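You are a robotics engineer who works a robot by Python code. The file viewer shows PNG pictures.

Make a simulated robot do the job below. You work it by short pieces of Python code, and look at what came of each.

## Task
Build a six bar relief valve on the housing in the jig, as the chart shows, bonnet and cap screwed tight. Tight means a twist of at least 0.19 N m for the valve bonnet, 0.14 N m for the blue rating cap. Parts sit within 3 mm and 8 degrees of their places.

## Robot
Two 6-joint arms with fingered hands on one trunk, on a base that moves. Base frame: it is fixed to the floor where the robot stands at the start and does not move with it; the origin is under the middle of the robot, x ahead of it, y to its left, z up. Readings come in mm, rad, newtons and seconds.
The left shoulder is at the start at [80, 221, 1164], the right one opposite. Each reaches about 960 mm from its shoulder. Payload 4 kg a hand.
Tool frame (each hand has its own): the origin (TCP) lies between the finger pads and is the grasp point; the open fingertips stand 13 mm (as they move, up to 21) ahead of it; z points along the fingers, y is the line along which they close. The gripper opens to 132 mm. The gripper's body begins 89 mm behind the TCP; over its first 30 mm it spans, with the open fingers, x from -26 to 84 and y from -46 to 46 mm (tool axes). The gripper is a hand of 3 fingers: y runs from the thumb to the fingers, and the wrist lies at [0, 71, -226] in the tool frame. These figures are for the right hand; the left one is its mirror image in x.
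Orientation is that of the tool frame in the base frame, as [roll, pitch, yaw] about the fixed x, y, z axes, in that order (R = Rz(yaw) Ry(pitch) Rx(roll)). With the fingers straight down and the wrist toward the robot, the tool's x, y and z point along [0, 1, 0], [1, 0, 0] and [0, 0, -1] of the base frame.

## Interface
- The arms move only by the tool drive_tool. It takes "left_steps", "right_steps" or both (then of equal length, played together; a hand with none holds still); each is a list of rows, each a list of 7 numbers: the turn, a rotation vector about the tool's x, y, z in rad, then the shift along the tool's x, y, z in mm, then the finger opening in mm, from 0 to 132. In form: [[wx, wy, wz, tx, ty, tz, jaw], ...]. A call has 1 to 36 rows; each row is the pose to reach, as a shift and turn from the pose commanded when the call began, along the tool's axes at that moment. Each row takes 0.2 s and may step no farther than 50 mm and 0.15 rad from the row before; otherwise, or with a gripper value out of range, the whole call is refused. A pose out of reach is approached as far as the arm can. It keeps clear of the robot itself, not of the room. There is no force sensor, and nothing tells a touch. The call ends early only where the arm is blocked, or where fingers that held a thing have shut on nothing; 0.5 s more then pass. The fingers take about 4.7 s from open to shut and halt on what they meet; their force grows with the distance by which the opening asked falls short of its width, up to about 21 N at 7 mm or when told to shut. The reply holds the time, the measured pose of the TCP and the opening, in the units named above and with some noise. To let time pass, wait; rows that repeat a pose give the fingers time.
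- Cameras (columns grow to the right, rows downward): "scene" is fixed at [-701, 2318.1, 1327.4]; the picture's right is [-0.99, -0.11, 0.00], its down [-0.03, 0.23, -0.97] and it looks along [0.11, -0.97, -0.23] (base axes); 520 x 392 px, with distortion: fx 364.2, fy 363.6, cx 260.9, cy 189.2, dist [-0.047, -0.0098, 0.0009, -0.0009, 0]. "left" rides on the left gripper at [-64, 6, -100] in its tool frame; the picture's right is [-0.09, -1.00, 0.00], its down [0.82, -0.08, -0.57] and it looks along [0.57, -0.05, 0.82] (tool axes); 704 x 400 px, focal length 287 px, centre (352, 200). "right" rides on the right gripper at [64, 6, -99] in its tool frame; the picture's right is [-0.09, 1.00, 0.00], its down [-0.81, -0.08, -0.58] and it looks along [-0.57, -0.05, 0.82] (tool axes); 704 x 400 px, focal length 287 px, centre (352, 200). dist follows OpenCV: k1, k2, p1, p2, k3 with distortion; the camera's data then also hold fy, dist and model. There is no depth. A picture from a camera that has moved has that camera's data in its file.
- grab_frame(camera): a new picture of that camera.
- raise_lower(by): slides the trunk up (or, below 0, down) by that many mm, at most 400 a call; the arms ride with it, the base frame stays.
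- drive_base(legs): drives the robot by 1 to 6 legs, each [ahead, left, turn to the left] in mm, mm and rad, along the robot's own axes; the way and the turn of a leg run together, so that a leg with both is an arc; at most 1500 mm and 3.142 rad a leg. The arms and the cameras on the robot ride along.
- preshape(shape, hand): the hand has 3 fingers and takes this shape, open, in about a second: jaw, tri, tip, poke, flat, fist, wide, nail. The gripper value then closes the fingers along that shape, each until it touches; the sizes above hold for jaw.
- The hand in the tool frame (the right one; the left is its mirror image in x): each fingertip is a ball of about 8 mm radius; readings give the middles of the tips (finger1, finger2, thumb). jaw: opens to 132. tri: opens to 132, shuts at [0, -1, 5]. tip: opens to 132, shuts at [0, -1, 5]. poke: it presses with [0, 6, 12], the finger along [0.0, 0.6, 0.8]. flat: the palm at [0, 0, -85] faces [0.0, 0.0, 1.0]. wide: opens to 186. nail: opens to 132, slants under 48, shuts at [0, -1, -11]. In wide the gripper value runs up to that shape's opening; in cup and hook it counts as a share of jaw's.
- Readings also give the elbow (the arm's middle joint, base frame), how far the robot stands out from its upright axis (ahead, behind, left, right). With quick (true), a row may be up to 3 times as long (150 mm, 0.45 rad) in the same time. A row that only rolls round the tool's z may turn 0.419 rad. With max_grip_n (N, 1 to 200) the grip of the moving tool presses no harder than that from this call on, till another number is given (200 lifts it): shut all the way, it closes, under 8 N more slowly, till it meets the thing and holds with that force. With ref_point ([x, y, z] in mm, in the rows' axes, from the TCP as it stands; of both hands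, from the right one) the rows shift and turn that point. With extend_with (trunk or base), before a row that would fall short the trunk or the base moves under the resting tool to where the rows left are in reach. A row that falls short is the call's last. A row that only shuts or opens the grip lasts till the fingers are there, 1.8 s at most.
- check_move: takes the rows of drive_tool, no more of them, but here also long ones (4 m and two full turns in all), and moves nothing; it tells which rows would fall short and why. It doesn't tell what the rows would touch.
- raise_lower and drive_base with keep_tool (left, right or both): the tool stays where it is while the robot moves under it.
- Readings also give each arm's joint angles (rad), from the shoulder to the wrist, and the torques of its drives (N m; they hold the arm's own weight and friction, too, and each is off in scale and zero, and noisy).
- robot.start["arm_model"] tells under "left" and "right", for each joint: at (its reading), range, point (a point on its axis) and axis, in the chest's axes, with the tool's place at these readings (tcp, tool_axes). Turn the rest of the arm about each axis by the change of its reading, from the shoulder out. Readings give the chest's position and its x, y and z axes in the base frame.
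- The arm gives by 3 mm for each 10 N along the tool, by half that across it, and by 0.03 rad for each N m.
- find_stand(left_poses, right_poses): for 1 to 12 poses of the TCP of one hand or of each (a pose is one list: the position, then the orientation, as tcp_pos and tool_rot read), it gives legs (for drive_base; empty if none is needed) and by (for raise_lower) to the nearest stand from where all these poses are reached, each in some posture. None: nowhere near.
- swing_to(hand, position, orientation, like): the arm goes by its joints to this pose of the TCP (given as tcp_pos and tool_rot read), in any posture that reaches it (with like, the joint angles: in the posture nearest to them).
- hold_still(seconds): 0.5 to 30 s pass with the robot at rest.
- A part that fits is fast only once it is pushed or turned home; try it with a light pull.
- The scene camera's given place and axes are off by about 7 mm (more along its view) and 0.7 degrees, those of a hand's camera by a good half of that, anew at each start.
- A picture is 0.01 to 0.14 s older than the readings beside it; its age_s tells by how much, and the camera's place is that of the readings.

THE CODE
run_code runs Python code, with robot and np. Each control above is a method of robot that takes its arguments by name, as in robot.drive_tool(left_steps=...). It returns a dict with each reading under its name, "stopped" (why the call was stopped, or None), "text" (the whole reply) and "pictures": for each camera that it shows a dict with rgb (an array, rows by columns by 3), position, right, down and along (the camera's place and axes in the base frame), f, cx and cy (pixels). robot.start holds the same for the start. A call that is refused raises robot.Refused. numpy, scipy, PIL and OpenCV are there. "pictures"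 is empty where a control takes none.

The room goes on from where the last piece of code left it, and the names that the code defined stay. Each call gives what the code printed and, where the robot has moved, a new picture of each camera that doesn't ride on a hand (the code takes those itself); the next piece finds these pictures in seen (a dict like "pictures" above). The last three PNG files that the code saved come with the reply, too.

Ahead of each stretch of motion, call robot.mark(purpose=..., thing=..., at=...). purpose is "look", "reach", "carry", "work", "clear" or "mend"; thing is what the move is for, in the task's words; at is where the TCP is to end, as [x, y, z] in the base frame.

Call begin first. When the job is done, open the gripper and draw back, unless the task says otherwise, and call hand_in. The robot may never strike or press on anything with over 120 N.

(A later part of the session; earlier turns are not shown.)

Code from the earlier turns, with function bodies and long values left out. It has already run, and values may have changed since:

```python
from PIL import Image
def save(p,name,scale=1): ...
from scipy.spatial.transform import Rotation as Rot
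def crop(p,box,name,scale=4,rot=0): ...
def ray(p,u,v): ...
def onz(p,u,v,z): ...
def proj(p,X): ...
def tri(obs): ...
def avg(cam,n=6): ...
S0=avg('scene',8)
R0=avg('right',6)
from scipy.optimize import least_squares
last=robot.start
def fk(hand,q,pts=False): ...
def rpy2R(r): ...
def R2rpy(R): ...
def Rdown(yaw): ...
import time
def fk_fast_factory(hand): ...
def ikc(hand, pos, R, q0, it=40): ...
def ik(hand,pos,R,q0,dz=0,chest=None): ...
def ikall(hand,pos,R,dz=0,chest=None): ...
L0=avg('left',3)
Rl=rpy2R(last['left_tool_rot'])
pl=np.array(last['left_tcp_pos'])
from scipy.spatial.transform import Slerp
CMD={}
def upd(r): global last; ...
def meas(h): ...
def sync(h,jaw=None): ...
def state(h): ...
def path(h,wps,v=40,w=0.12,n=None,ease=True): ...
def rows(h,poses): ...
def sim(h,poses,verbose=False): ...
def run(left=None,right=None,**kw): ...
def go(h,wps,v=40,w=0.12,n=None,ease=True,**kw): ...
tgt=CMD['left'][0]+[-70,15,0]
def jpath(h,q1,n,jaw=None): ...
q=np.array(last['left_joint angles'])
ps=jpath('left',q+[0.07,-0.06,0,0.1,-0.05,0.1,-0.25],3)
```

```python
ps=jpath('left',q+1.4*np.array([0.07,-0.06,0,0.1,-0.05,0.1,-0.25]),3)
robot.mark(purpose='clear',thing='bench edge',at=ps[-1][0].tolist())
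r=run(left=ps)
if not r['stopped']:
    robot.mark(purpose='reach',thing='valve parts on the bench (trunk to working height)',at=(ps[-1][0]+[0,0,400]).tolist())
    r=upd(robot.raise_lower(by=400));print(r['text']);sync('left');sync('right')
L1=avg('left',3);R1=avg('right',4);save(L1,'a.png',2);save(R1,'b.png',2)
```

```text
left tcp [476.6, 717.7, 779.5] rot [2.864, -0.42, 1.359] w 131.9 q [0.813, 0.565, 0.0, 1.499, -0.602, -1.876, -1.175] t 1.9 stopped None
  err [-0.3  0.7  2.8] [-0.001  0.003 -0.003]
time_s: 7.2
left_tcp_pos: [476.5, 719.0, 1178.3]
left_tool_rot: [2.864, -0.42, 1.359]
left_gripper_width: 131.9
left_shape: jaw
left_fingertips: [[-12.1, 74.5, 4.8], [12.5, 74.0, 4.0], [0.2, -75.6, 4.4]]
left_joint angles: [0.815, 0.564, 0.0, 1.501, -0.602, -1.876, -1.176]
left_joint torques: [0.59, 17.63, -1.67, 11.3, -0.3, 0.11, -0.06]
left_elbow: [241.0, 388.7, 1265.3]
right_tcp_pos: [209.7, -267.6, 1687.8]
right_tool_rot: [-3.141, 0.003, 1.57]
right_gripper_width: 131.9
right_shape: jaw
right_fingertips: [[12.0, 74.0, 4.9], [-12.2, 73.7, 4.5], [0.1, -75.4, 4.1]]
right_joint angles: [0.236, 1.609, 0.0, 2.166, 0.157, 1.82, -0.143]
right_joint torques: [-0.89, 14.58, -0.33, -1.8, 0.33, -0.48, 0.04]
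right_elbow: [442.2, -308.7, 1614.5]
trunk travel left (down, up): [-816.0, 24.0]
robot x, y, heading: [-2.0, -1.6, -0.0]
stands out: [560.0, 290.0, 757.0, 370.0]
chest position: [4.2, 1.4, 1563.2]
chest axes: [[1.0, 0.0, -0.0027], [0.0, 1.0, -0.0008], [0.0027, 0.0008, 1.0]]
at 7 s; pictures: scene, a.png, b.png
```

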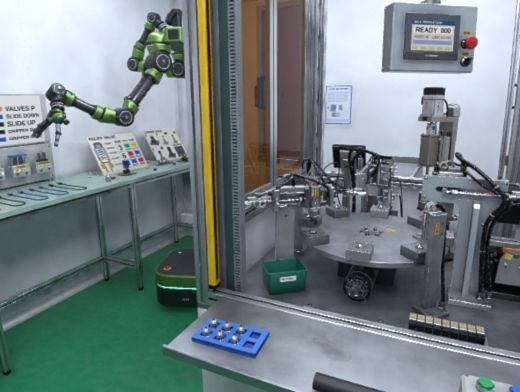

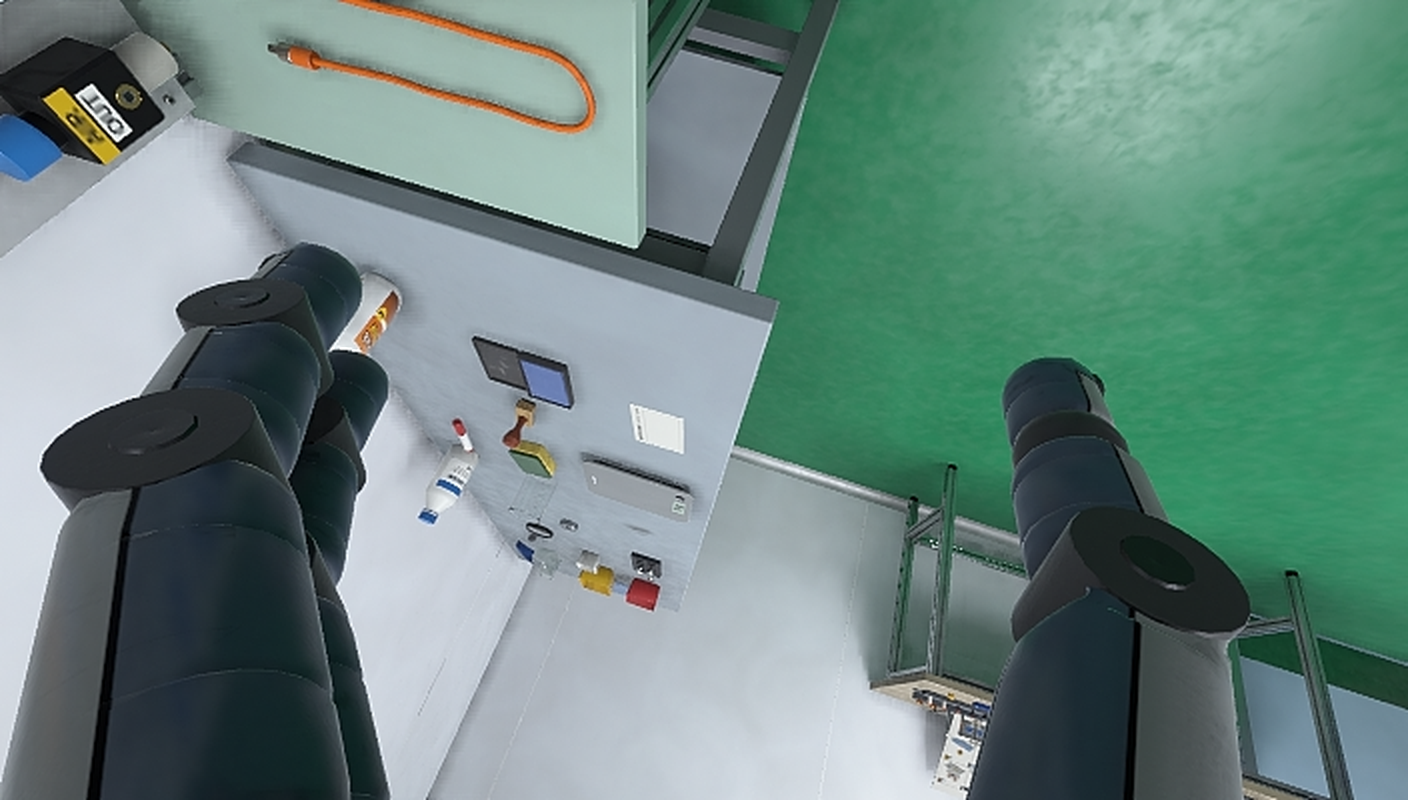

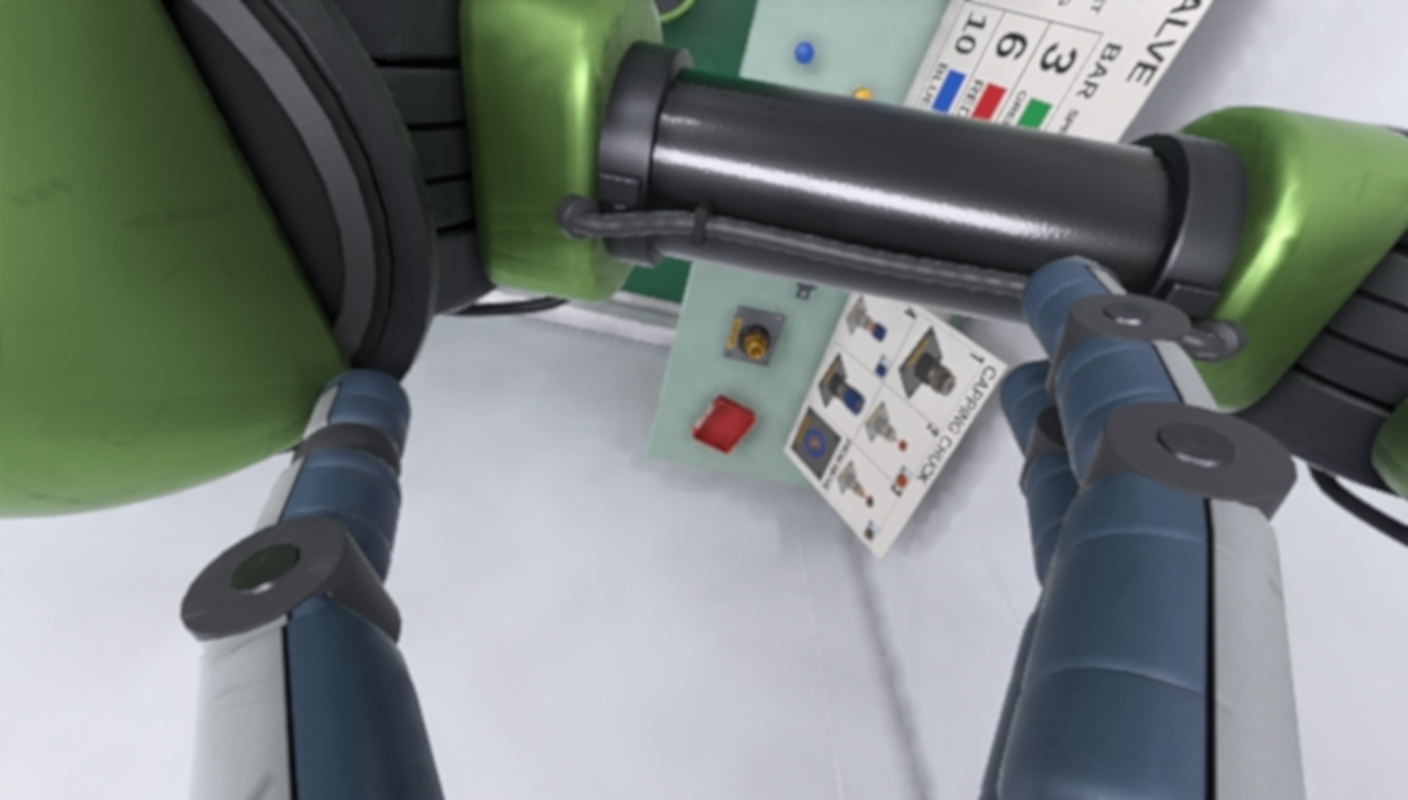

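```python
S1=avg('scene',10);crop(S1,(75,120,195,200),'a.png',11)
for n,a,b in [('corner',(628,622),(648,458)),('bluecap',(875,88),(805,52)),('housingtop',(781,517),(757,348)),('ch2b',(815,617),(783,450)),('plate',(752,450),(738,306)),('plate',(822,461),(785,312))]:
    print(n,tri([(R0,a[0]/2,a[1]/2),(R1,b[0]/2,b[1]/2)]))
print(tri([(L0,370/2,665/2),(L1,637/2,248/2)]))
```

```text
corner (array([   14.768, -1017.45 ,   833.318]), [array([-0.3, -0. ]), array([0.2, 0. ])])
bluecap (array([ 347.83 , -278.032,  859.128]), [array([-0.6,  1.3]), array([ 0.4, -0.8])])
housingtop (array([ 259.771, -718.335,  906.587]), [array([-0.1,  0. ]), array([ 0.1, -0. ])])
ch2b (array([  310.639, -1004.292,   852.27 ]), [array([-1.1,  0.2]), array([ 0.8, -0.2])])
plate (array([ 232.05 , -665.723,  841.722]), [array([-0.,  0.]), array([0.1, 0. ])])
plate (array([ 315.175, -676.694,  858.803]), [array([-0.2,  0.1]), array([ 0.2, -0. ])])
(array([715.373, 983.618, 849.181]), [array([1. , 0.3]), array([-0.6, -0.1])])
at 7 s; pictures: a.png
```

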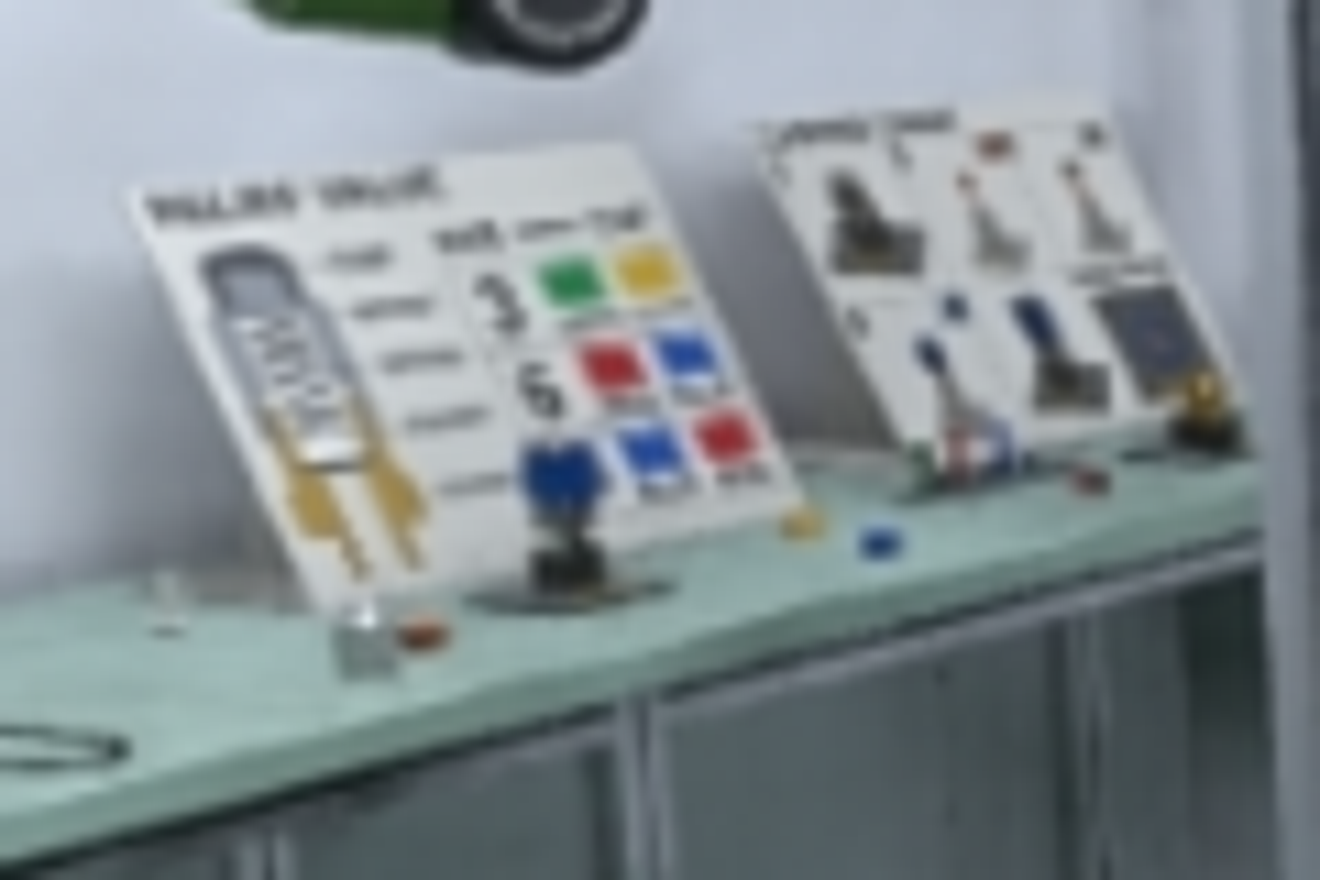

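```python
def sc(u,v): return (75+u/11-0.5,120+v/11-0.5)
known=[((349,-279,858),sc(880,542)),(onz(R0,401,184.5,858),sc(1090,480)),((260,-718,905),sc(1203,372)),((462.5,691.4,744.5),(575/9-.5,150+672/9-.5)),((602,693.5,799),(333/9-.5,150+572/9-.5))]
def camrot(p,w):
    q=dict(p);R=Rot.from_rotvec(w).as_matrix()
    for k in ('right','down','along'): q[k]=R@p[k]
    return q
s=least_squares(lambda w:np.concatenate([proj(camrot(S1,w),X)-uv for X,uv in known]),np.zeros(3));print(s.x,s.fun)
SC=camrot(S1,s.x)
for n,uv in dict(poppet=(167,631),bonnet=(365,672),orange=(422,643),chuck=(570,598),yel=(800,535),blue=(880,553),redspring=(958,482),ch1l=(320,615),ch1r=(810,505),tube=(125,748)).items(): print(n,onz(SC,*sc(*uv),850).round())
for uv in [(1200,0),(1120,135)]: print(ray(R1,uv[0]/2,uv[1]/2))
print(ray(SC,*sc(125,188)),ray(SC,*sc(628,142)))
```

```text
[ 0.003 -0.008 -0.016] [ 0.177 -0.395 -0.006 -0.351 -0.473  0.826  0.028 -0.195  0.202  0.125]
poppet [698.  19. 850.]
bonnet [506. 133. 850.]
orange [514.  48. 850.]
chuck [488. -97. 850.]
yel [ 430. -331.  850.]
blue [ 345. -264.  850.]
redspring [ 400. -560.  850.]
ch1l [625. -35. 850.]
ch1r [ 473. -455.  850.]
tube [540. 332. 850.]
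(array([ 216.2, -202.9, 1787.4]), array([ 0.573, -0.058, -0.817]))
(array([ 216.2, -202.9, 1787.4]), array([ 0.531, -0.201, -0.823]))
(array([-701. , 2318.1, 1327.4]), array([ 0.517, -0.853, -0.075])) (array([-701. , 2318.1, 1327.4]), array([ 0.421, -0.905, -0.07 ]))
at 7 s; pictures: none, as the robot has not moved
```

```python
crop(R1,(350,140,410,200),'a.png',14,90);crop(R0,(360,140,480,280),'b.png',8,90)
print('wall',[onz(R0,u/2,v/2,0).round() for u,v in [(440,318),(685,368)]],[onz(R1,u/2,v/2,0).round() for u,v in [(625,290),(680,303)]])
print('legs',[onz(SC,u/3,v/3,0).round() for u,v in [(421,868),(320,838),(530,727),(20,1122)]])
print('base',[onz(SC,u/3,v/3,20).round() for u,v in [(472,905),(500,922),(585,922)]])
for pos,yaw in (([450,30,1090],-1.45),([506,133,950],-1.42),([506,133,880],-1.42)):
    print(pos,ikall('right',pos,Rdown(yaw)))
```

```text
wall [array([-557., -840.,    0.]), array([   81., -1058.,     0.])] [array([-129., -984.,    0.]), array([   50., -1048.,     0.])]
legs [array([423.,  -8.,   0.]), array([ 754., -135.,    0.]), array([ 451., -943.,    0.]), array([753., 924.,   0.])]
base [array([220., 180.,  20.]), array([132., 243.,  20.]), array([-56., 225.,  20.])]
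[450, 30, 1090] [array([-0.681,  0.068,  0.   ,  1.981, -0.351, -1.44 , -2.646]), array([-0.681,  0.068,  0.   ,  1.981,  2.79 ,  1.439,  0.495])]
[506, 133, 950] [array([-0.768,  0.315,  0.   ,  1.241, -0.456, -1.006, -2.387]), array([-0.768,  0.315,  0.   ,  1.241,  2.686,  1.006,  0.755])]
[506, 133, 880] [array([-0.768,  0.373,  0.   ,  0.945, -0.547, -0.796, -2.242]), array([-0.768,  0.373,  0.   ,  0.945,  2.595,  0.796,  0.9  ])]
at 7 s; pictures: a.png, b.png
```

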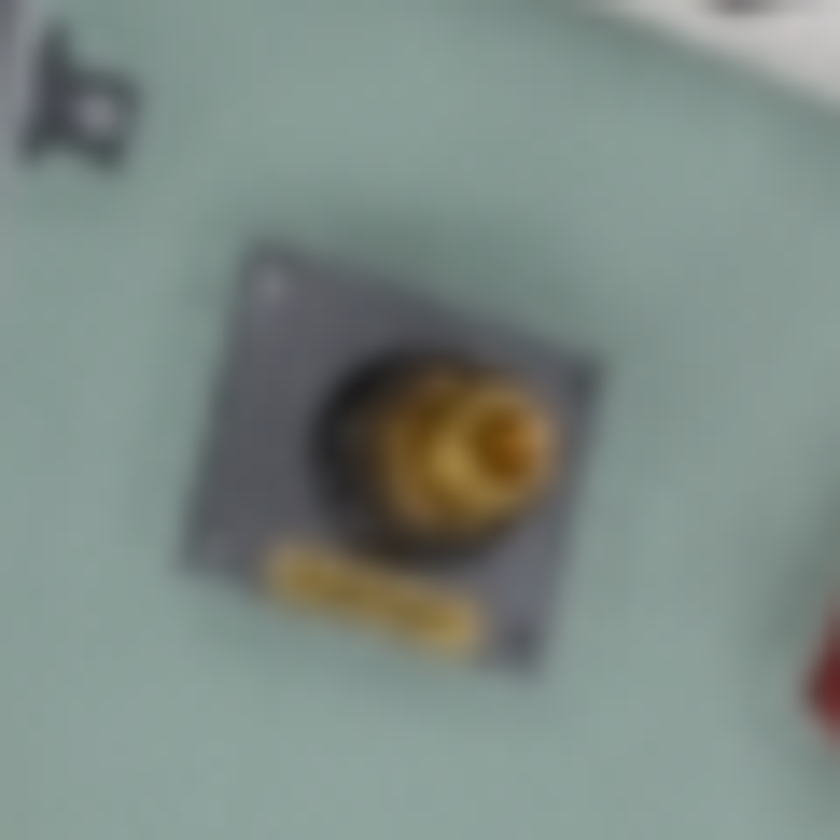

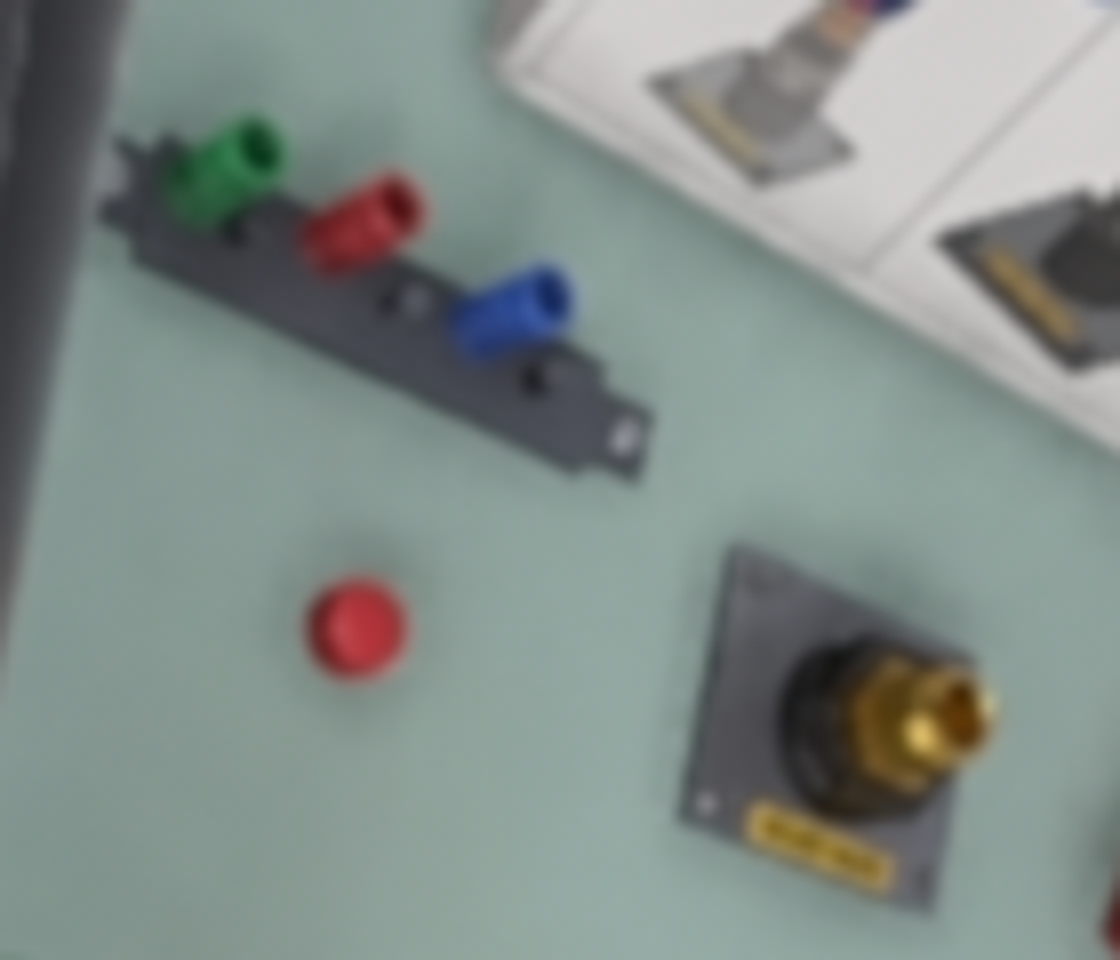

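```python
robot.mark(purpose='reach',thing='valve bonnet',at=[506,133,880])
def swing(h,pos,R,like):
    r=upd(robot.swing_to(hand=h,position=list(map(float,pos)),orientation=R2rpy(R).tolist(),like=list(map(float,like))))
    state(h);CMD[h]=[np.array(pos,float),R,CMD[h][2]]
    if r['stopped']: print(r['text']);sync(h)
    return r
try:
    r=swing('right',[450,30,1090],Rdown(-1.45),[-0.681,0.068,0,1.981,-0.351,-1.44,-2.646]);print(r['text'])
    R2=avg('right',5);save(R2,'a.png',2)
except robot.Refused as e: print('refused',e)
```

```text
right tcp [450.9, 30.3, 1089.7] rot [-3.137, 0.001, -1.448] w 131.9 q [-0.679, 0.061, 0.0, 1.991, -0.353, -1.435, -2.648] t 14.7 stopped None
time_s: 14.7
left_tcp_pos: [476.8, 719.3, 1179.7]
left_tool_rot: [2.864, -0.42, 1.359]
left_gripper_width: 131.9
left_shape: jaw
left_fingertips: [[-12.1, 74.5, 4.8], [12.5, 74.0, 4.0], [0.2, -75.6, 4.4]]
left_joint angles: [0.813, 0.564, 0.0, 1.504, -0.604, -1.878, -1.176]
left_joint torques: [1.07, 17.68, -1.42, 10.48, -0.31, 0.22, 0.0]
left_elbow: [240.8, 390.6, 1266.7]
right_tcp_pos: [450.9, 30.3, 1089.7]
right_tool_rot: [-3.137, 0.001, -1.448]
right_gripper_width: 131.9
right_shape: jaw
right_fingertips: [[12.0, 74.0, 4.9], [-12.2, 73.7, 4.5], [0.1, -75.4, 4.1]]
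right_joint angles: [-0.679, 0.061, 0.0, 1.991, -0.353, -1.435, -2.648]
right_joint torques: [-2.24, 9.3, -0.38, 6.93, -0.32, 0.27, 0.12]
right_elbow: [126.4, -183.2, 1189.2]
trunk travel left (down, up): [-816.0, 24.0]
robot x, y, heading: [-2.0, -1.6, -0.0]
stands out: [560.0, 290.0, 757.0, 319.0]
chest position: [3.4, 3.2, 1563.3]
chest axes: [[1.0, 0.0, -0.002], [0.0, 1.0, -0.0016], [0.002, 0.0016, 1.0]]
at 15 s; pictures: scene, a.png
```

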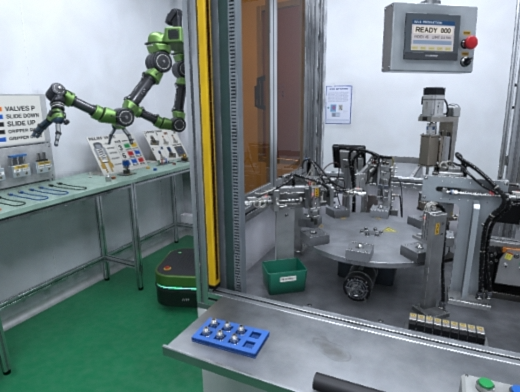

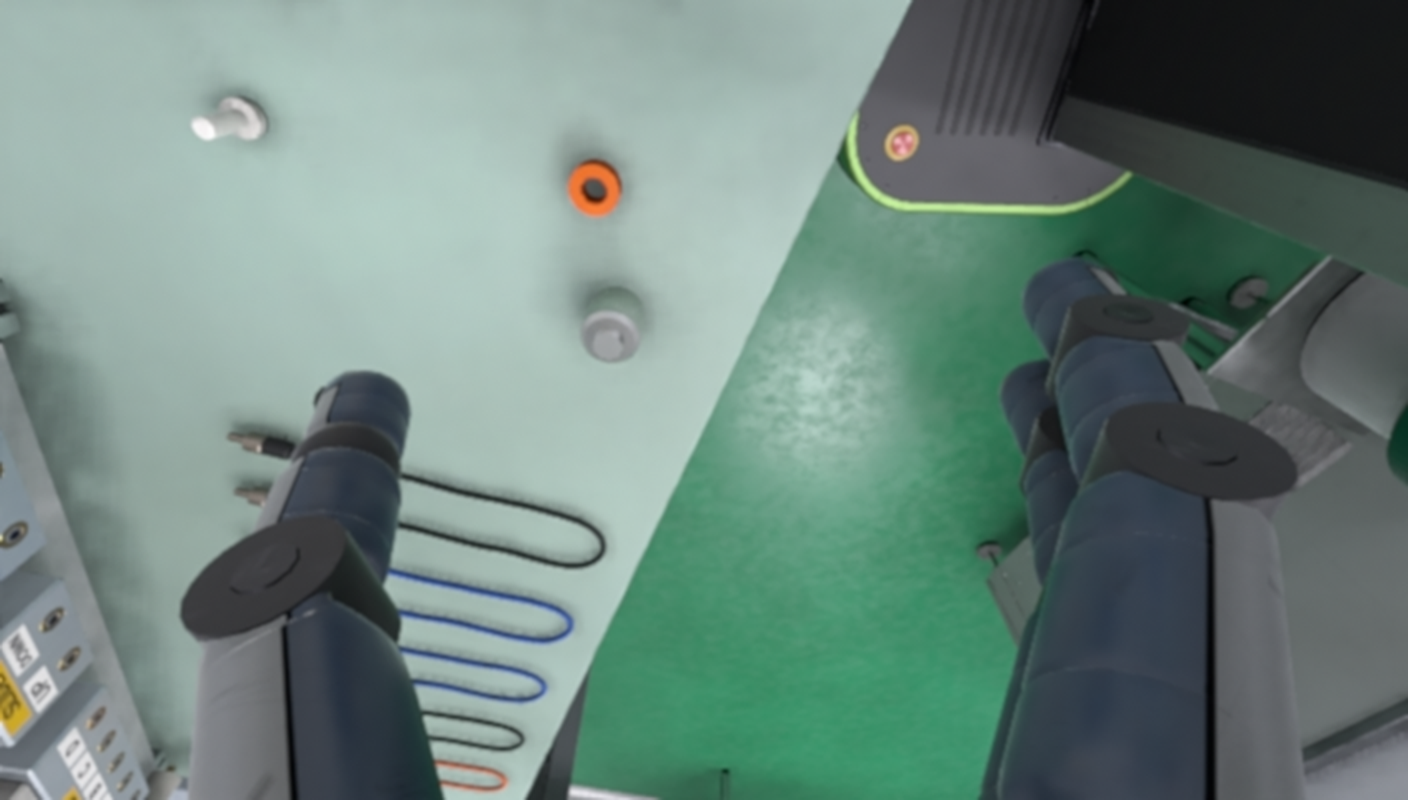

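```python
from PIL import ImageDraw
def zoom(p,c,half,name,scale=None,marks=(),curves=(),grid=10):
    hx,hy=(half,half) if np.isscalar(half) else half
    scale=scale or max(1,int(1000/(2*max(hx,hy))))
    x0,y0=int(c[0]-hx),int(c[1]-hy)
    im=Image.fromarray(np.asarray(p['rgb']).astype(np.uint8)).crop((x0,y0,x0+2*hx,y0+2*hy)).resize((2*hx*scale,2*hy*scale),Image.BICUBIC)
    d=ImageDraw.Draw(im)
    T=lambda u,v:((u-x0)*scale,(v-y0)*scale)   # pixel-corner coordinates
    for u in range(-(-x0//grid)*grid,x0+2*hx,grid): d.line([T(u,y0),(T(u,y0)[0],8)],fill='red');d.text((T(u,y0)[0]+2,8),str(u),fill='red')
    for v in range(-(-y0//grid)*grid,y0+2*hy,grid): d.line([T(x0,v),(8,T(x0,v)[1])],fill='red');d.text((10,T(x0,v)[1]-5),str(v),fill='red')
    for u,v in marks:
        x,y=T(u,v);d.line([(x-6,y),(x+6,y)],fill='magenta');d.line([(x,y-6),(x,y+6)],fill='magenta')
    for cv in curves:
        for u,v in cv:
            x,y=T(u,v);d.ellipse([x-1,y-1,x+1,y+1],fill='magenta')
    if name: im.save(name);print(name,'origin',x0,y0,'scale',scale)
    return im
def circ(c,r,n=48,ax=(0,0,1)):
    ax=np.array(ax,float);ax/=np.linalg.norm(ax);e1=np.cross(ax,[0,1,0] if abs(ax[1])<.9 else [1,0,0]);e1/=np.linalg.norm(e1);e2=np.cross(ax,e1)
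    t=np.linspace(0,2*np.pi,n,endpoint=False);return np.array(c)+r*(np.outer(np.cos(t),e1)+np.outer(np.sin(t),e2))
zoom(R2,(305,162),30,'a.png');zoom(R2,(115,60),30,'b.png')
print(onz(R2,306.5,157,850),onz(R2,121,59.5,853),onz(R2,297,94,858))
print(tri([(R2,305,171),(SC,*sc(367,610))]),tri([(R2,102,64),(SC,*sc(167,572))]))
```

```text
a.png origin 275 132 scale 16
b.png origin 85 30 scale 16
[508.041 138.2   850.   ] [698.294  27.281 853.   ] [512.433  56.227 858.   ]
(array([502.201, 135.598, 888.69 ]), [array([ 1.9, -1.1]), array([-0.4, -0.1])]) (array([690.556,  24.81 , 889.167]), [array([ 1.1, -0.4]), array([-0.1, -0.1])])
at 15 s; pictures: a.png, b.png
```

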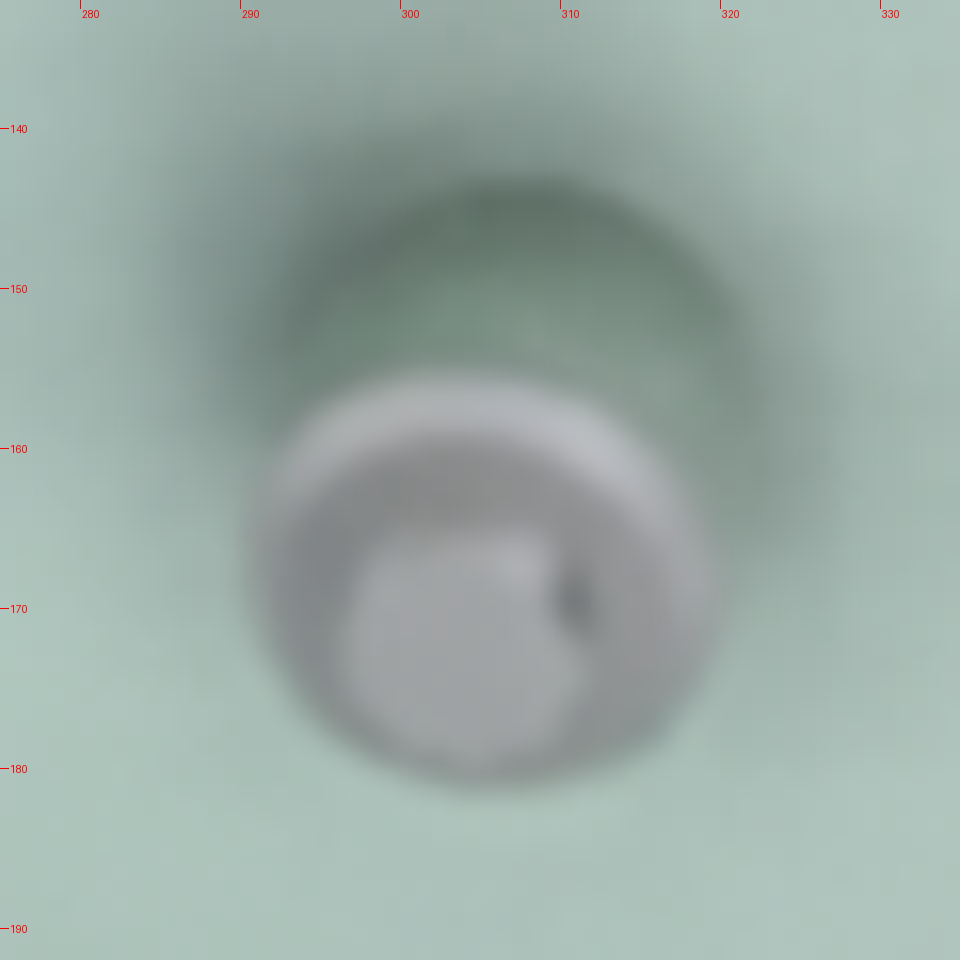

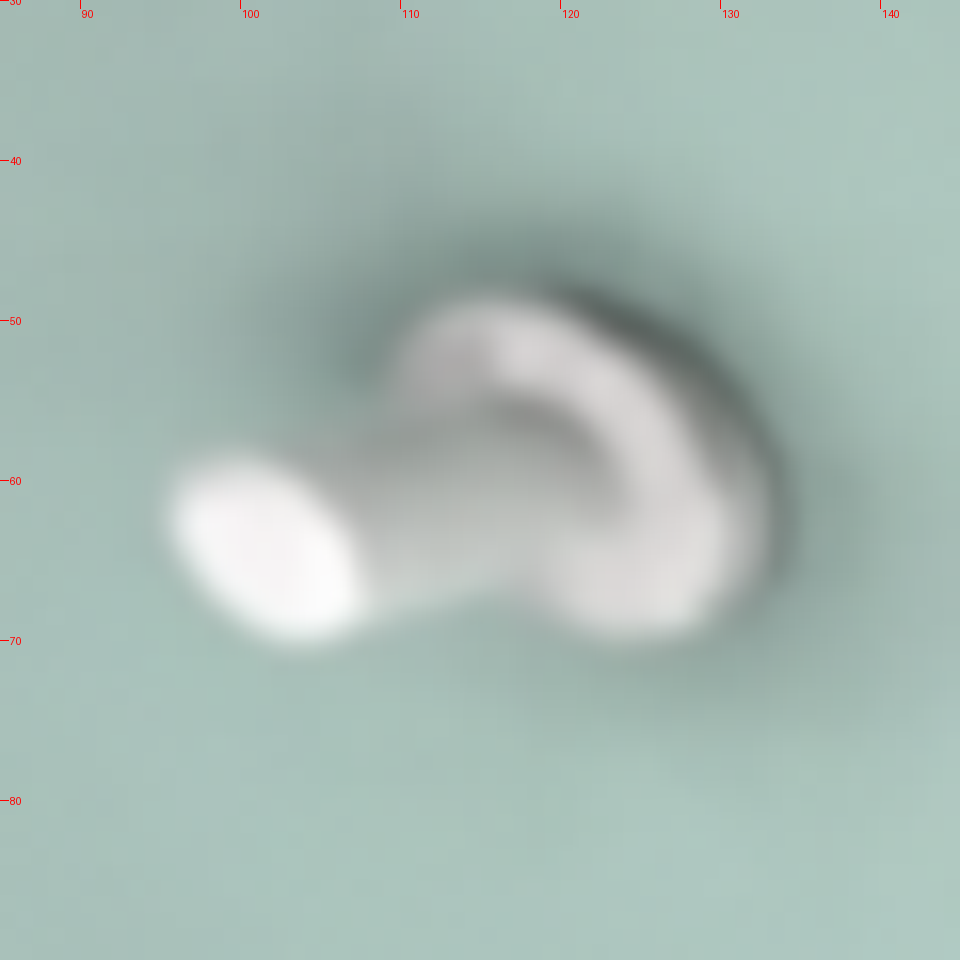

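```python
def shot(h,n=5):
    ps=[];tp=[];tr=[];ft=[];w=[]
    for i in range(n):
        r=robot.grab_frame(camera=h);ps.append(r['pictures'][h])
    p=dict(ps[0]);p['rgb']=np.mean([q['rgb'] for q in ps],0).round().astype(np.uint8)
    for k in ['position','right','down','along']: p[k]=np.mean([q[k] for q in ps],0)
    p['sd']=np.std([q['position'] for q in ps],0)
    p['tcp'],p['R']=meas(h);p['tips']=np.array(last[h+'_fingertips']);p['w']=last[h+'_gripper_width'];p['hand']=h
    return p
R2=shot('right');print(R2['sd'],robot.grab_frame(camera='right').keys())
ps=path('right',[([506,134,950],Rdown(-1.42),70)]);print(sim('right',ps))
run(right=ps)
R3=shot('right');save(R3,'a.png',2);print(R3['tips'])
for p in (R2,R3): print(p['R'].T@(p['position']-p['tcp']),p['R'].T@p['right'],p['R'].T@p['along'])
```

```text
[0. 0. 0.] dict_keys(['stopped', 'text', 'taken', 'pictures'])
(np.float64(0.0), array([-0.77,  0.32,  0.  ,  1.24, -0.45, -1.  , -2.39]))
right tcp [505.6, 134.0, 949.4] rot [-3.14, 0.001, -1.421] w 57.9 q [-0.77, 0.307, 0.0, 1.253, -0.459, -1.007, -2.382] t 16.5 stopped None
  err [-0.4  0.  -0.6] [ 0.001 -0.001 -0.001]
[[ 11.6  37.3   4.9]
 [-11.7  38.    5.4]
 [ -0.2 -37.2   3.6]]
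[ 63.368   6.17  -98.893] [-0.094  0.996 -0.001] [-0.573 -0.054  0.818]
[ 64.939   6.221 -98.075] [-0.094  0.996  0.   ] [-0.572 -0.054  0.818]
at 17 s; pictures: scene, a.png
```

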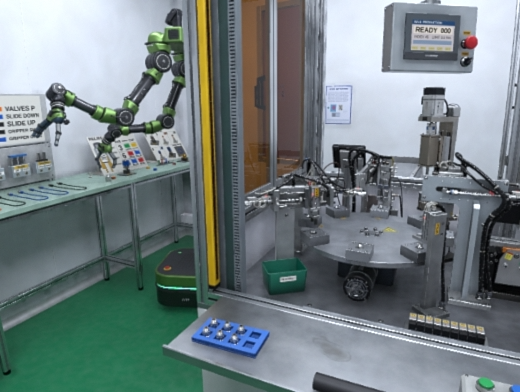

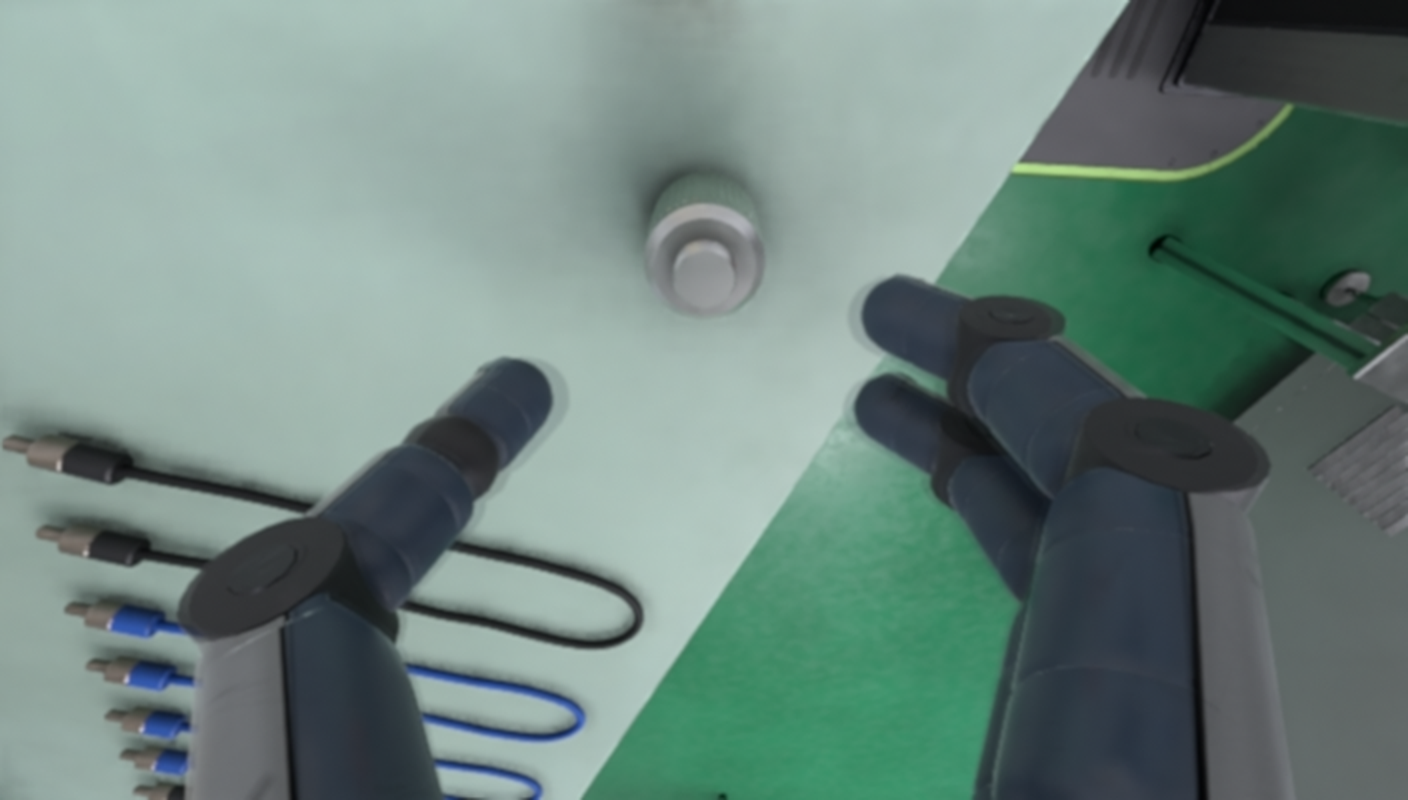

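```python
r=robot.check_move(right_steps=[[0,0,0,0,0,0,70]]);print(r['text'],r.keys())
R3=shot('right');zoom(R3,(352,122),50,'a.png')
print(R3['position'],R3['R'].T@(R3['position']-R3['tcp']))
zoom(R3,(352,170),(140,60),'b.png',curves=[proj(R3,circ(R3['tcp']+R3['R']@t,8,ax=R3['tcp']+R3['R']@t-R3['position'])) for t in R3['tips']])
zoom(R2,(352,170),(230,70),'c.png',scale=3,curves=[proj(R2,circ(R2['tcp']+R2['R']@t,8,ax=R2['tcp']+R2['R']@t-R2['position'])) for t in R2['tips']])
```

```text
every row is in reach
right fingertips at the last pose, as now bent (base frame): [[466.0, 116.0, 945.0], [464.0, 140.0, 945.0], [547.0, 140.0, 946.0]] dict_keys(['stopped', 'text', 'every row is in reach', 'right fingertips at the last pose, as now bent (base frame)', 'pictures'])
a.png origin 302 72 scale 10
[ 509.    68.7 1047.4] [ 64.978   6.227 -98.075]
b.png origin 212 110 scale 3
c.png origin 122 100 scale 3
at 17 s; pictures: scene, a.png, b.png, c.png
```

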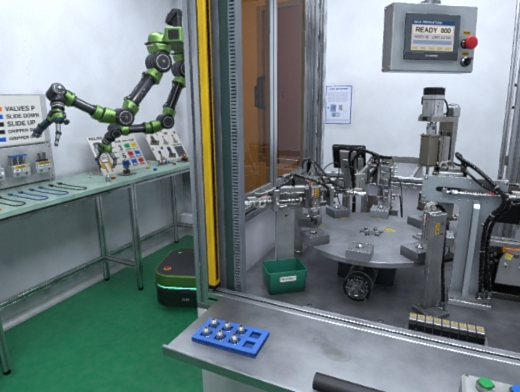

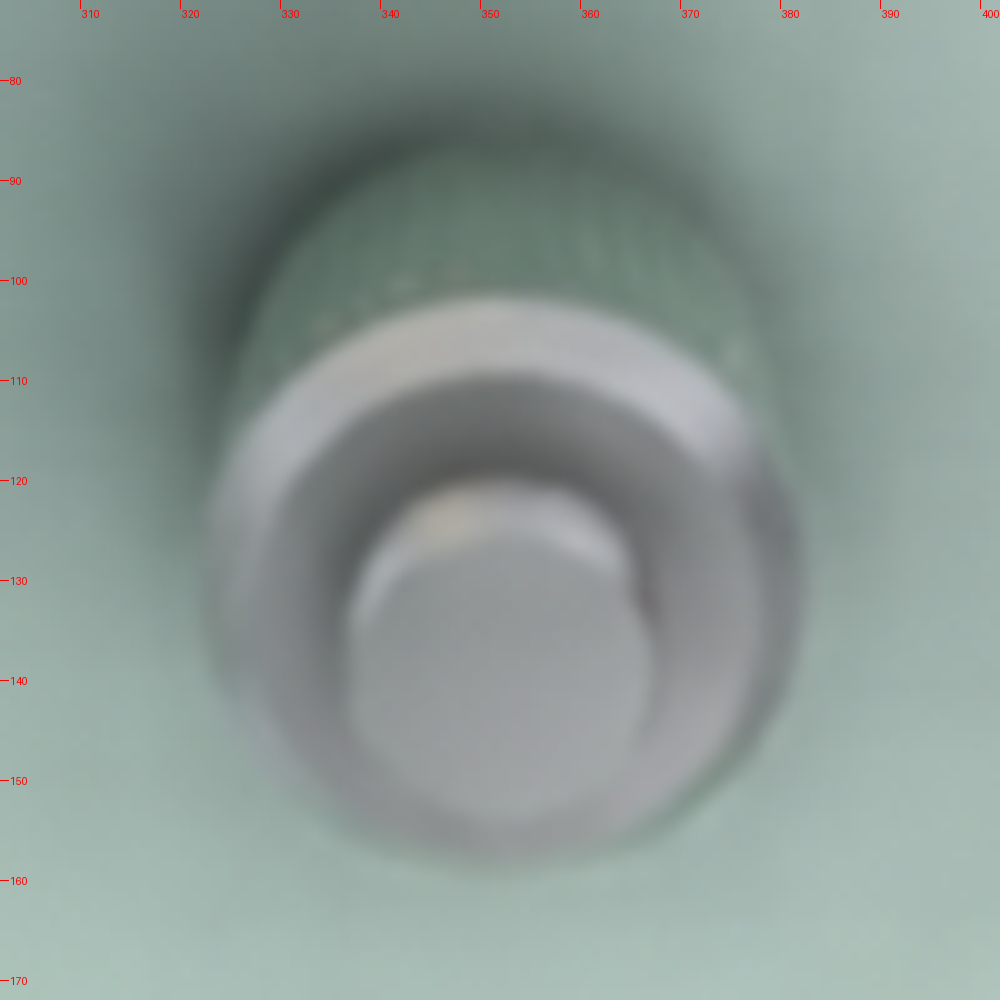

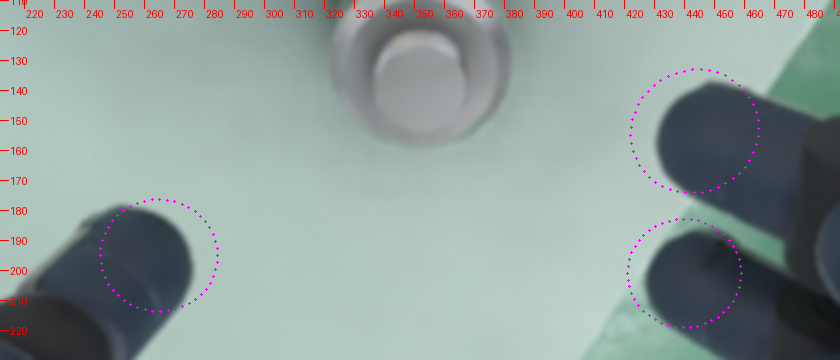

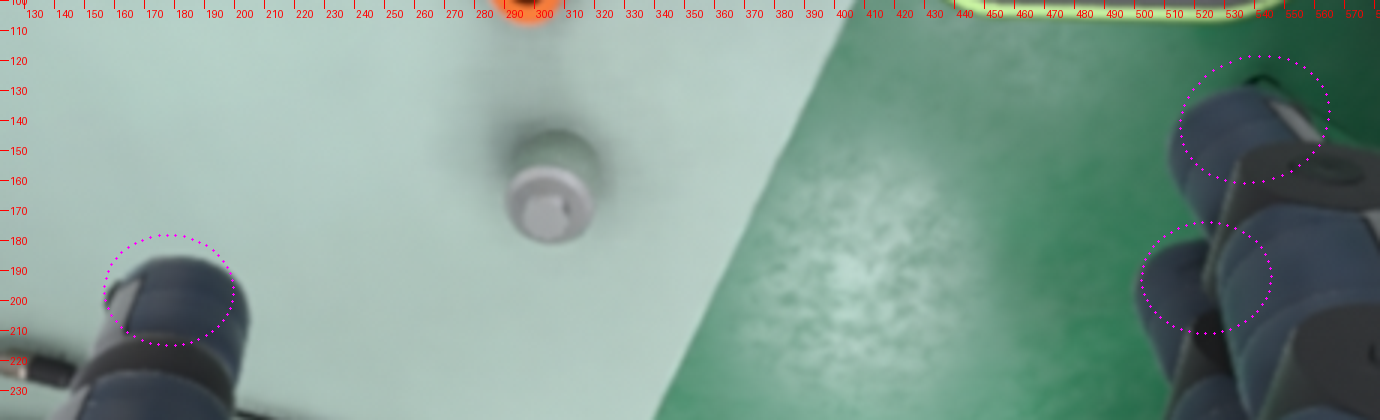

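```python
def cres(p,c,r,pts,ax=(0,0,1)):
    # pixel distance of pts to the projected circle
    cv=proj(p,circ(c,r,360,ax));cc=proj(p,np.array(c));out=[]
    for q in np.array(pts,float):
        d=np.linalg.norm(cv-q,axis=1);i=d.argmin();t=cv[(i+1)%360]-cv[i-1];n=np.array([t[1],-t[0]])/np.linalg.norm(t)
        if n@(cv[i]-cc)<0:n=-n
        out.append((q-cv[i])@n)
    return np.array(out)
def Z(o,s,pts): return np.array(pts,float)/s+o
o3,o2=(302,72),(275,132)
obs=[(R3,'stub',Z(o3,10,[(348,670),(652,670),(500,533),(505,822),(395,780),(612,775),(395,578)])),
     (R3,'sh',Z(o3,10,[(500,371),(760,620),(330,445),(680,455)])),
     (R3,'body',Z(o3,10,[(500,296),(200,590),(807,590),(505,872),(300,375),(715,385),(720,785),(290,790)])),
     (R3,'bot',Z(o3,10,[(500,135),(330,215),(690,215)])),
     (R2,'stub',Z(o2,16,[(345,650),(588,660),(470,765),(465,545)])),
     (R2,'body',Z(o2,16,[(245,560),(722,600),(460,370),(495,795)])),
     (R2,'bot',Z(o2,16,[(530,178),(735,290),(350,255)]))]
def f(x):
    g={'stub':(x[2],x[3]),'sh':(x[4],x[5]),'body':(x[6],x[7]),'bot':(x[8],x[7])}
    return np.concatenate([cres(p,[x[0],x[1],g[k][0]],g[k][1],pts) for p,k,pts in obs])
s=least_squares(f,[507,138,900,9,890,14,886,18,850],diff_step=1e-5);print(s.x,np.abs(s.fun).max())
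o=(85,30)
obs=[(R2,'top',Z(o,16,[(170,520),(235,458),(362,590),(305,642),(330,510),(210,590)])),(R2,'disc',Z(o,16,[(490,298),(730,545),(640,640),(395,385),(660,390)])),(R2,'bot',Z(o,16,[(795,520),(710,355)]))]
def f(x):
    g={'top':(x[2],x[3]),'disc':(x[4],x[5]),'bot':(850,x[5])}
    return np.concatenate([cres(p,[x[0],x[1],g[k][0]],g[k][1],pts) for p,k,pts in obs])
s2=least_squares(f,[697,27,885,5,856,10],diff_step=1e-5);print(s2.x,np.abs(s2.fun).max())
```

```text
[505.348 133.372 897.863   8.557 890.108  14.587 886.732  17.742 852.621] 1.5557658767593912
[696.395  26.622 883.94    5.25  856.811  10.128] 0.16557525841123008
at 17 s; pictures: none, as the robot has not moved
```

```python
robot.mark(purpose='reach',thing='valve bonnet',at=[506.8,133.1,882])
ps=path('right',[([506.8,133.1,882],None,58)],v=22)
ps+= [(ps[-1][0],ps[-1][1],0)]
run(right=ps)
time.sleep(0.5)
R4=shot('right');save(R4,'a.png',2);print(R4['tips'],last['right_joint torques'])
```

```text
right tcp [506.0, 131.9, 882.3] rot [-3.14, -0.001, -1.421] w 28.8 q [-0.766, 0.361, 0.0, 0.972, -0.543, -0.808, -2.248] t 20.0 stopped None
  err [-0.8 -1.2  0.3] [-0.001 -0.002 -0.001]
[[ 11.6  23.    5.7]
 [-11.6  21.7   5. ]
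 [ -0.5 -21.8   2.9]] [-1.6, 14.07, -0.28, 6.7, -0.46, 0.32, 0.15]
at 20 s; pictures: scene, a.png
```

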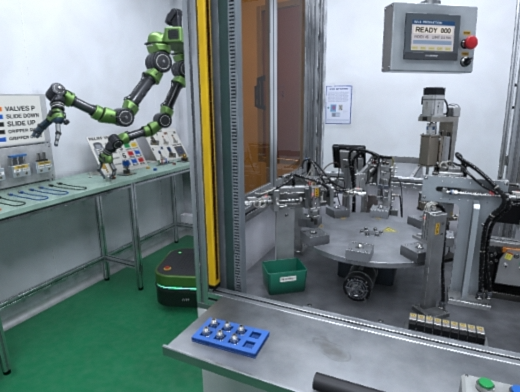

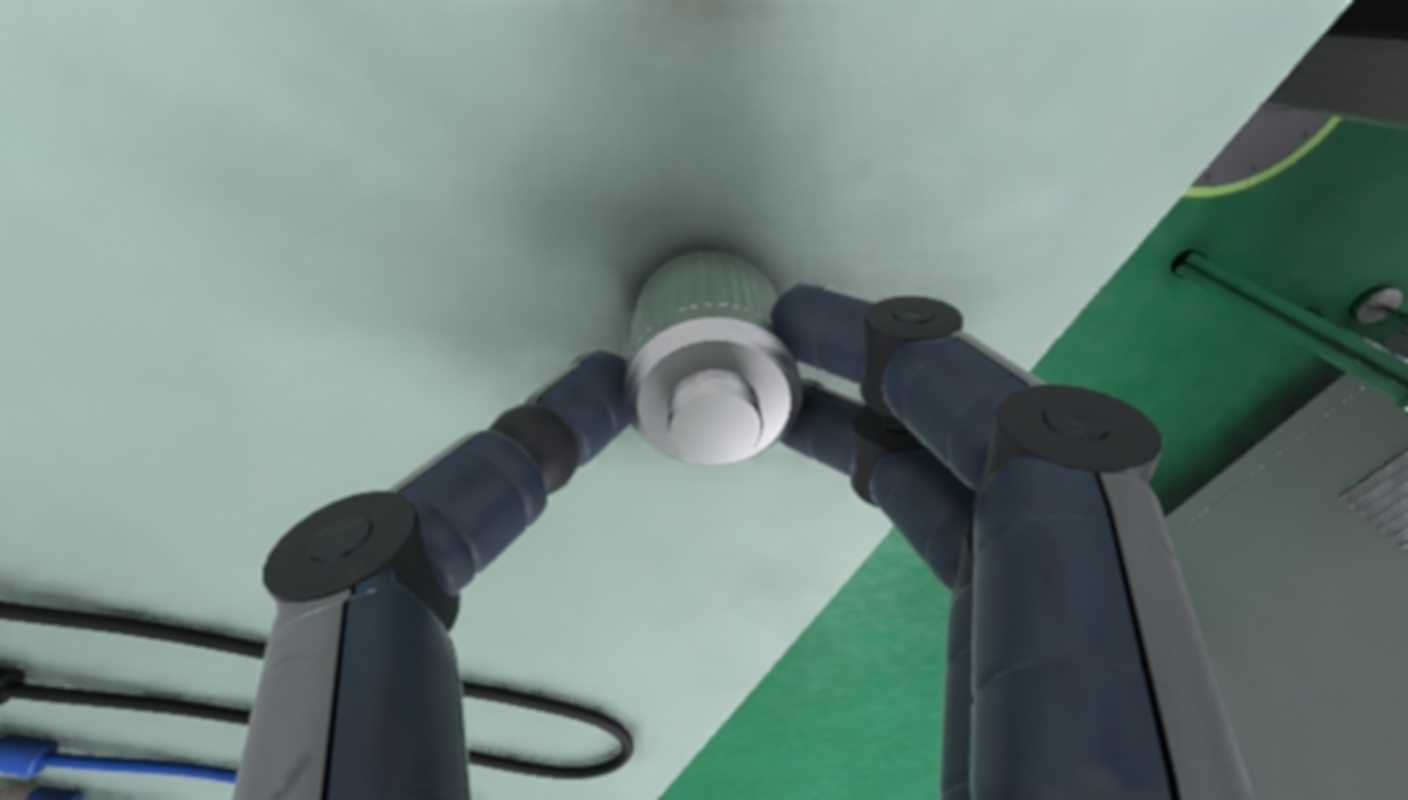

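```python
print([onz(R2,u/2,v/2,0).round() for u,v in [(1248,292),(990,550),(1080,256),(725,772)]],onz(R3,1160/2,247/2,0))
print(tri([(R2,1248/2,292/2),(R3,1347/2,288/2),(R4,1378/2,305/2)]))
print('col',[ray(R2,u/2,v/2) for u,v in [(1208,372),(1330,258)]])
# yaw range at the jig for the right hand
c=np.array(last['chest position'])
for z in (925,945):
  for r in (480,490,500,510,520,530,540):
    ok=''
    for y in np.arange(-2.95,3.0,0.2):
        q,e=ik('right',[80+r,-220,z],Rdown(1.57+y),[0,0.6,0,1.0,0,-1.5,-y])
        ok+='#' if e<1 else '.'
    q,e=ik('right',[80+r,-220,z],Rdown(1.57),[0,0.6,0,1.0,0,-1.5,0])
    print(z,r,ok,q.round(2))
for hd in (-0.35,-0.45,-0.55,-0.65):
    ch=[0,0,1563,hd]
    print(hd,[(yaw,[q.round(2) for q in ikall('left',[696,27,882],Rdown(yaw),chest=ch) if q[5]<0]) for yaw in (-1.3,-0.9,-0.5)])
```

```text
[array([-771.,  472.,    0.]), array([-470., 1345.,    0.]), array([-364.,  401.,    0.]), array([ 275., 2927.,    0.])] [-366.126  405.914    0.   ]
(array([-744.456,  458.954,   24.577]), [array([-0. , -0.5]), array([-0.3,  0.6]), array([0.4, 0. ])])
col [(array([ 452.1,  -33.5, 1188.5]), array([-0.668,  0.384, -0.637])), (array([ 452.1,  -33.5, 1188.5]), array([-0.732,  0.228, -0.642]))]
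925 480 #############.....############ [ 0.    0.54  0.    0.81  0.   -2.01 -0.  ]
925 490 ##############..############## [ 0.    0.59  0.    0.73  0.   -2.01 -0.  ]
925 500 ############################## [ 0.    0.64  0.    0.63  0.   -1.97 -0.  ]
925 510 ############################## [ 0.    0.71  0.    0.51  0.   -1.92 -0.  ]
925 520 ############################## [ 0.    0.86  0.    0.21  0.   -1.77 -0.  ]
925 530 #############.....############ [ 0.    0.96  0.    0.03  0.   -1.67 -0.  ]
925 540 ###########........########### [ 0.    0.89  0.    0.18  0.   -1.77 -0.  ]
945 480 ###########........########### [ 0.    0.52  0.    0.92  0.   -2.01 -0.  ]
945 490 ############.......########### [ 0.    0.56  0.    0.85  0.   -2.01 -0.  ]
945 500 ############......############ [ 0.    0.6   0.    0.77  0.   -2.01 -0.  ]
945 510 ##############...############# [ 0.    0.65  0.    0.67  0.   -2.01 -0.  ]
945 520 ############################## [ 0.    0.72  0.    0.56  0.   -1.98 -0.  ]
945 530 ############################## [ 0.    0.81  0.    0.38  0.   -1.89 -0.  ]
945 540 #############....############# [ 0.    0.95  0.    0.09  0.   -1.74 -0.  ]
-0.35 [(-1.3, [array([ 0.  ,  0.43,  0.  ,  0.85, -0.56, -0.77, -2.22])]), (-0.9, [array([-0.03,  0.53,  0.  ,  0.7 , -0.74, -0.98, -1.74])]), (-0.5, [array([-0.05,  0.74,  0.  ,  0.31, -0.79, -1.11, -1.28])])]
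-0.45 [(-1.3, [array([ 0.12,  0.35,  0.  ,  0.98, -0.53, -0.8 , -2.28])]), (-0.9, [array([ 0.08,  0.43,  0.  ,  0.86, -0.71, -1.02, -1.81])]), (-0.5, [array([ 0.07,  0.55,  0.  ,  0.65, -0.75, -1.22, -1.42])])]
-0.55 [(-1.3, [array([ 0.25,  0.28,  0.  ,  1.08, -0.5 , -0.82, -2.33])]), (-0.9, [array([ 0.21,  0.35,  0.  ,  0.98, -0.69, -1.04, -1.86])]), (-0.5, [array([ 0.19,  0.45,  0.  ,  0.82, -0.73, -1.26, -1.48])])]
-0.65 [(-1.3, [array([ 0.38,  0.22,  0.  ,  1.17, -0.47, -0.82, -2.38])]), (-0.9, [array([ 0.33,  0.28,  0.  ,  1.08, -0.67, -1.04, -1.9 ])]), (-0.5, [array([ 0.31,  0.38,  0.  ,  0.94, -0.72, -1.28, -1.53])])]
at 20 s; pictures: none, as the robot has not moved
```

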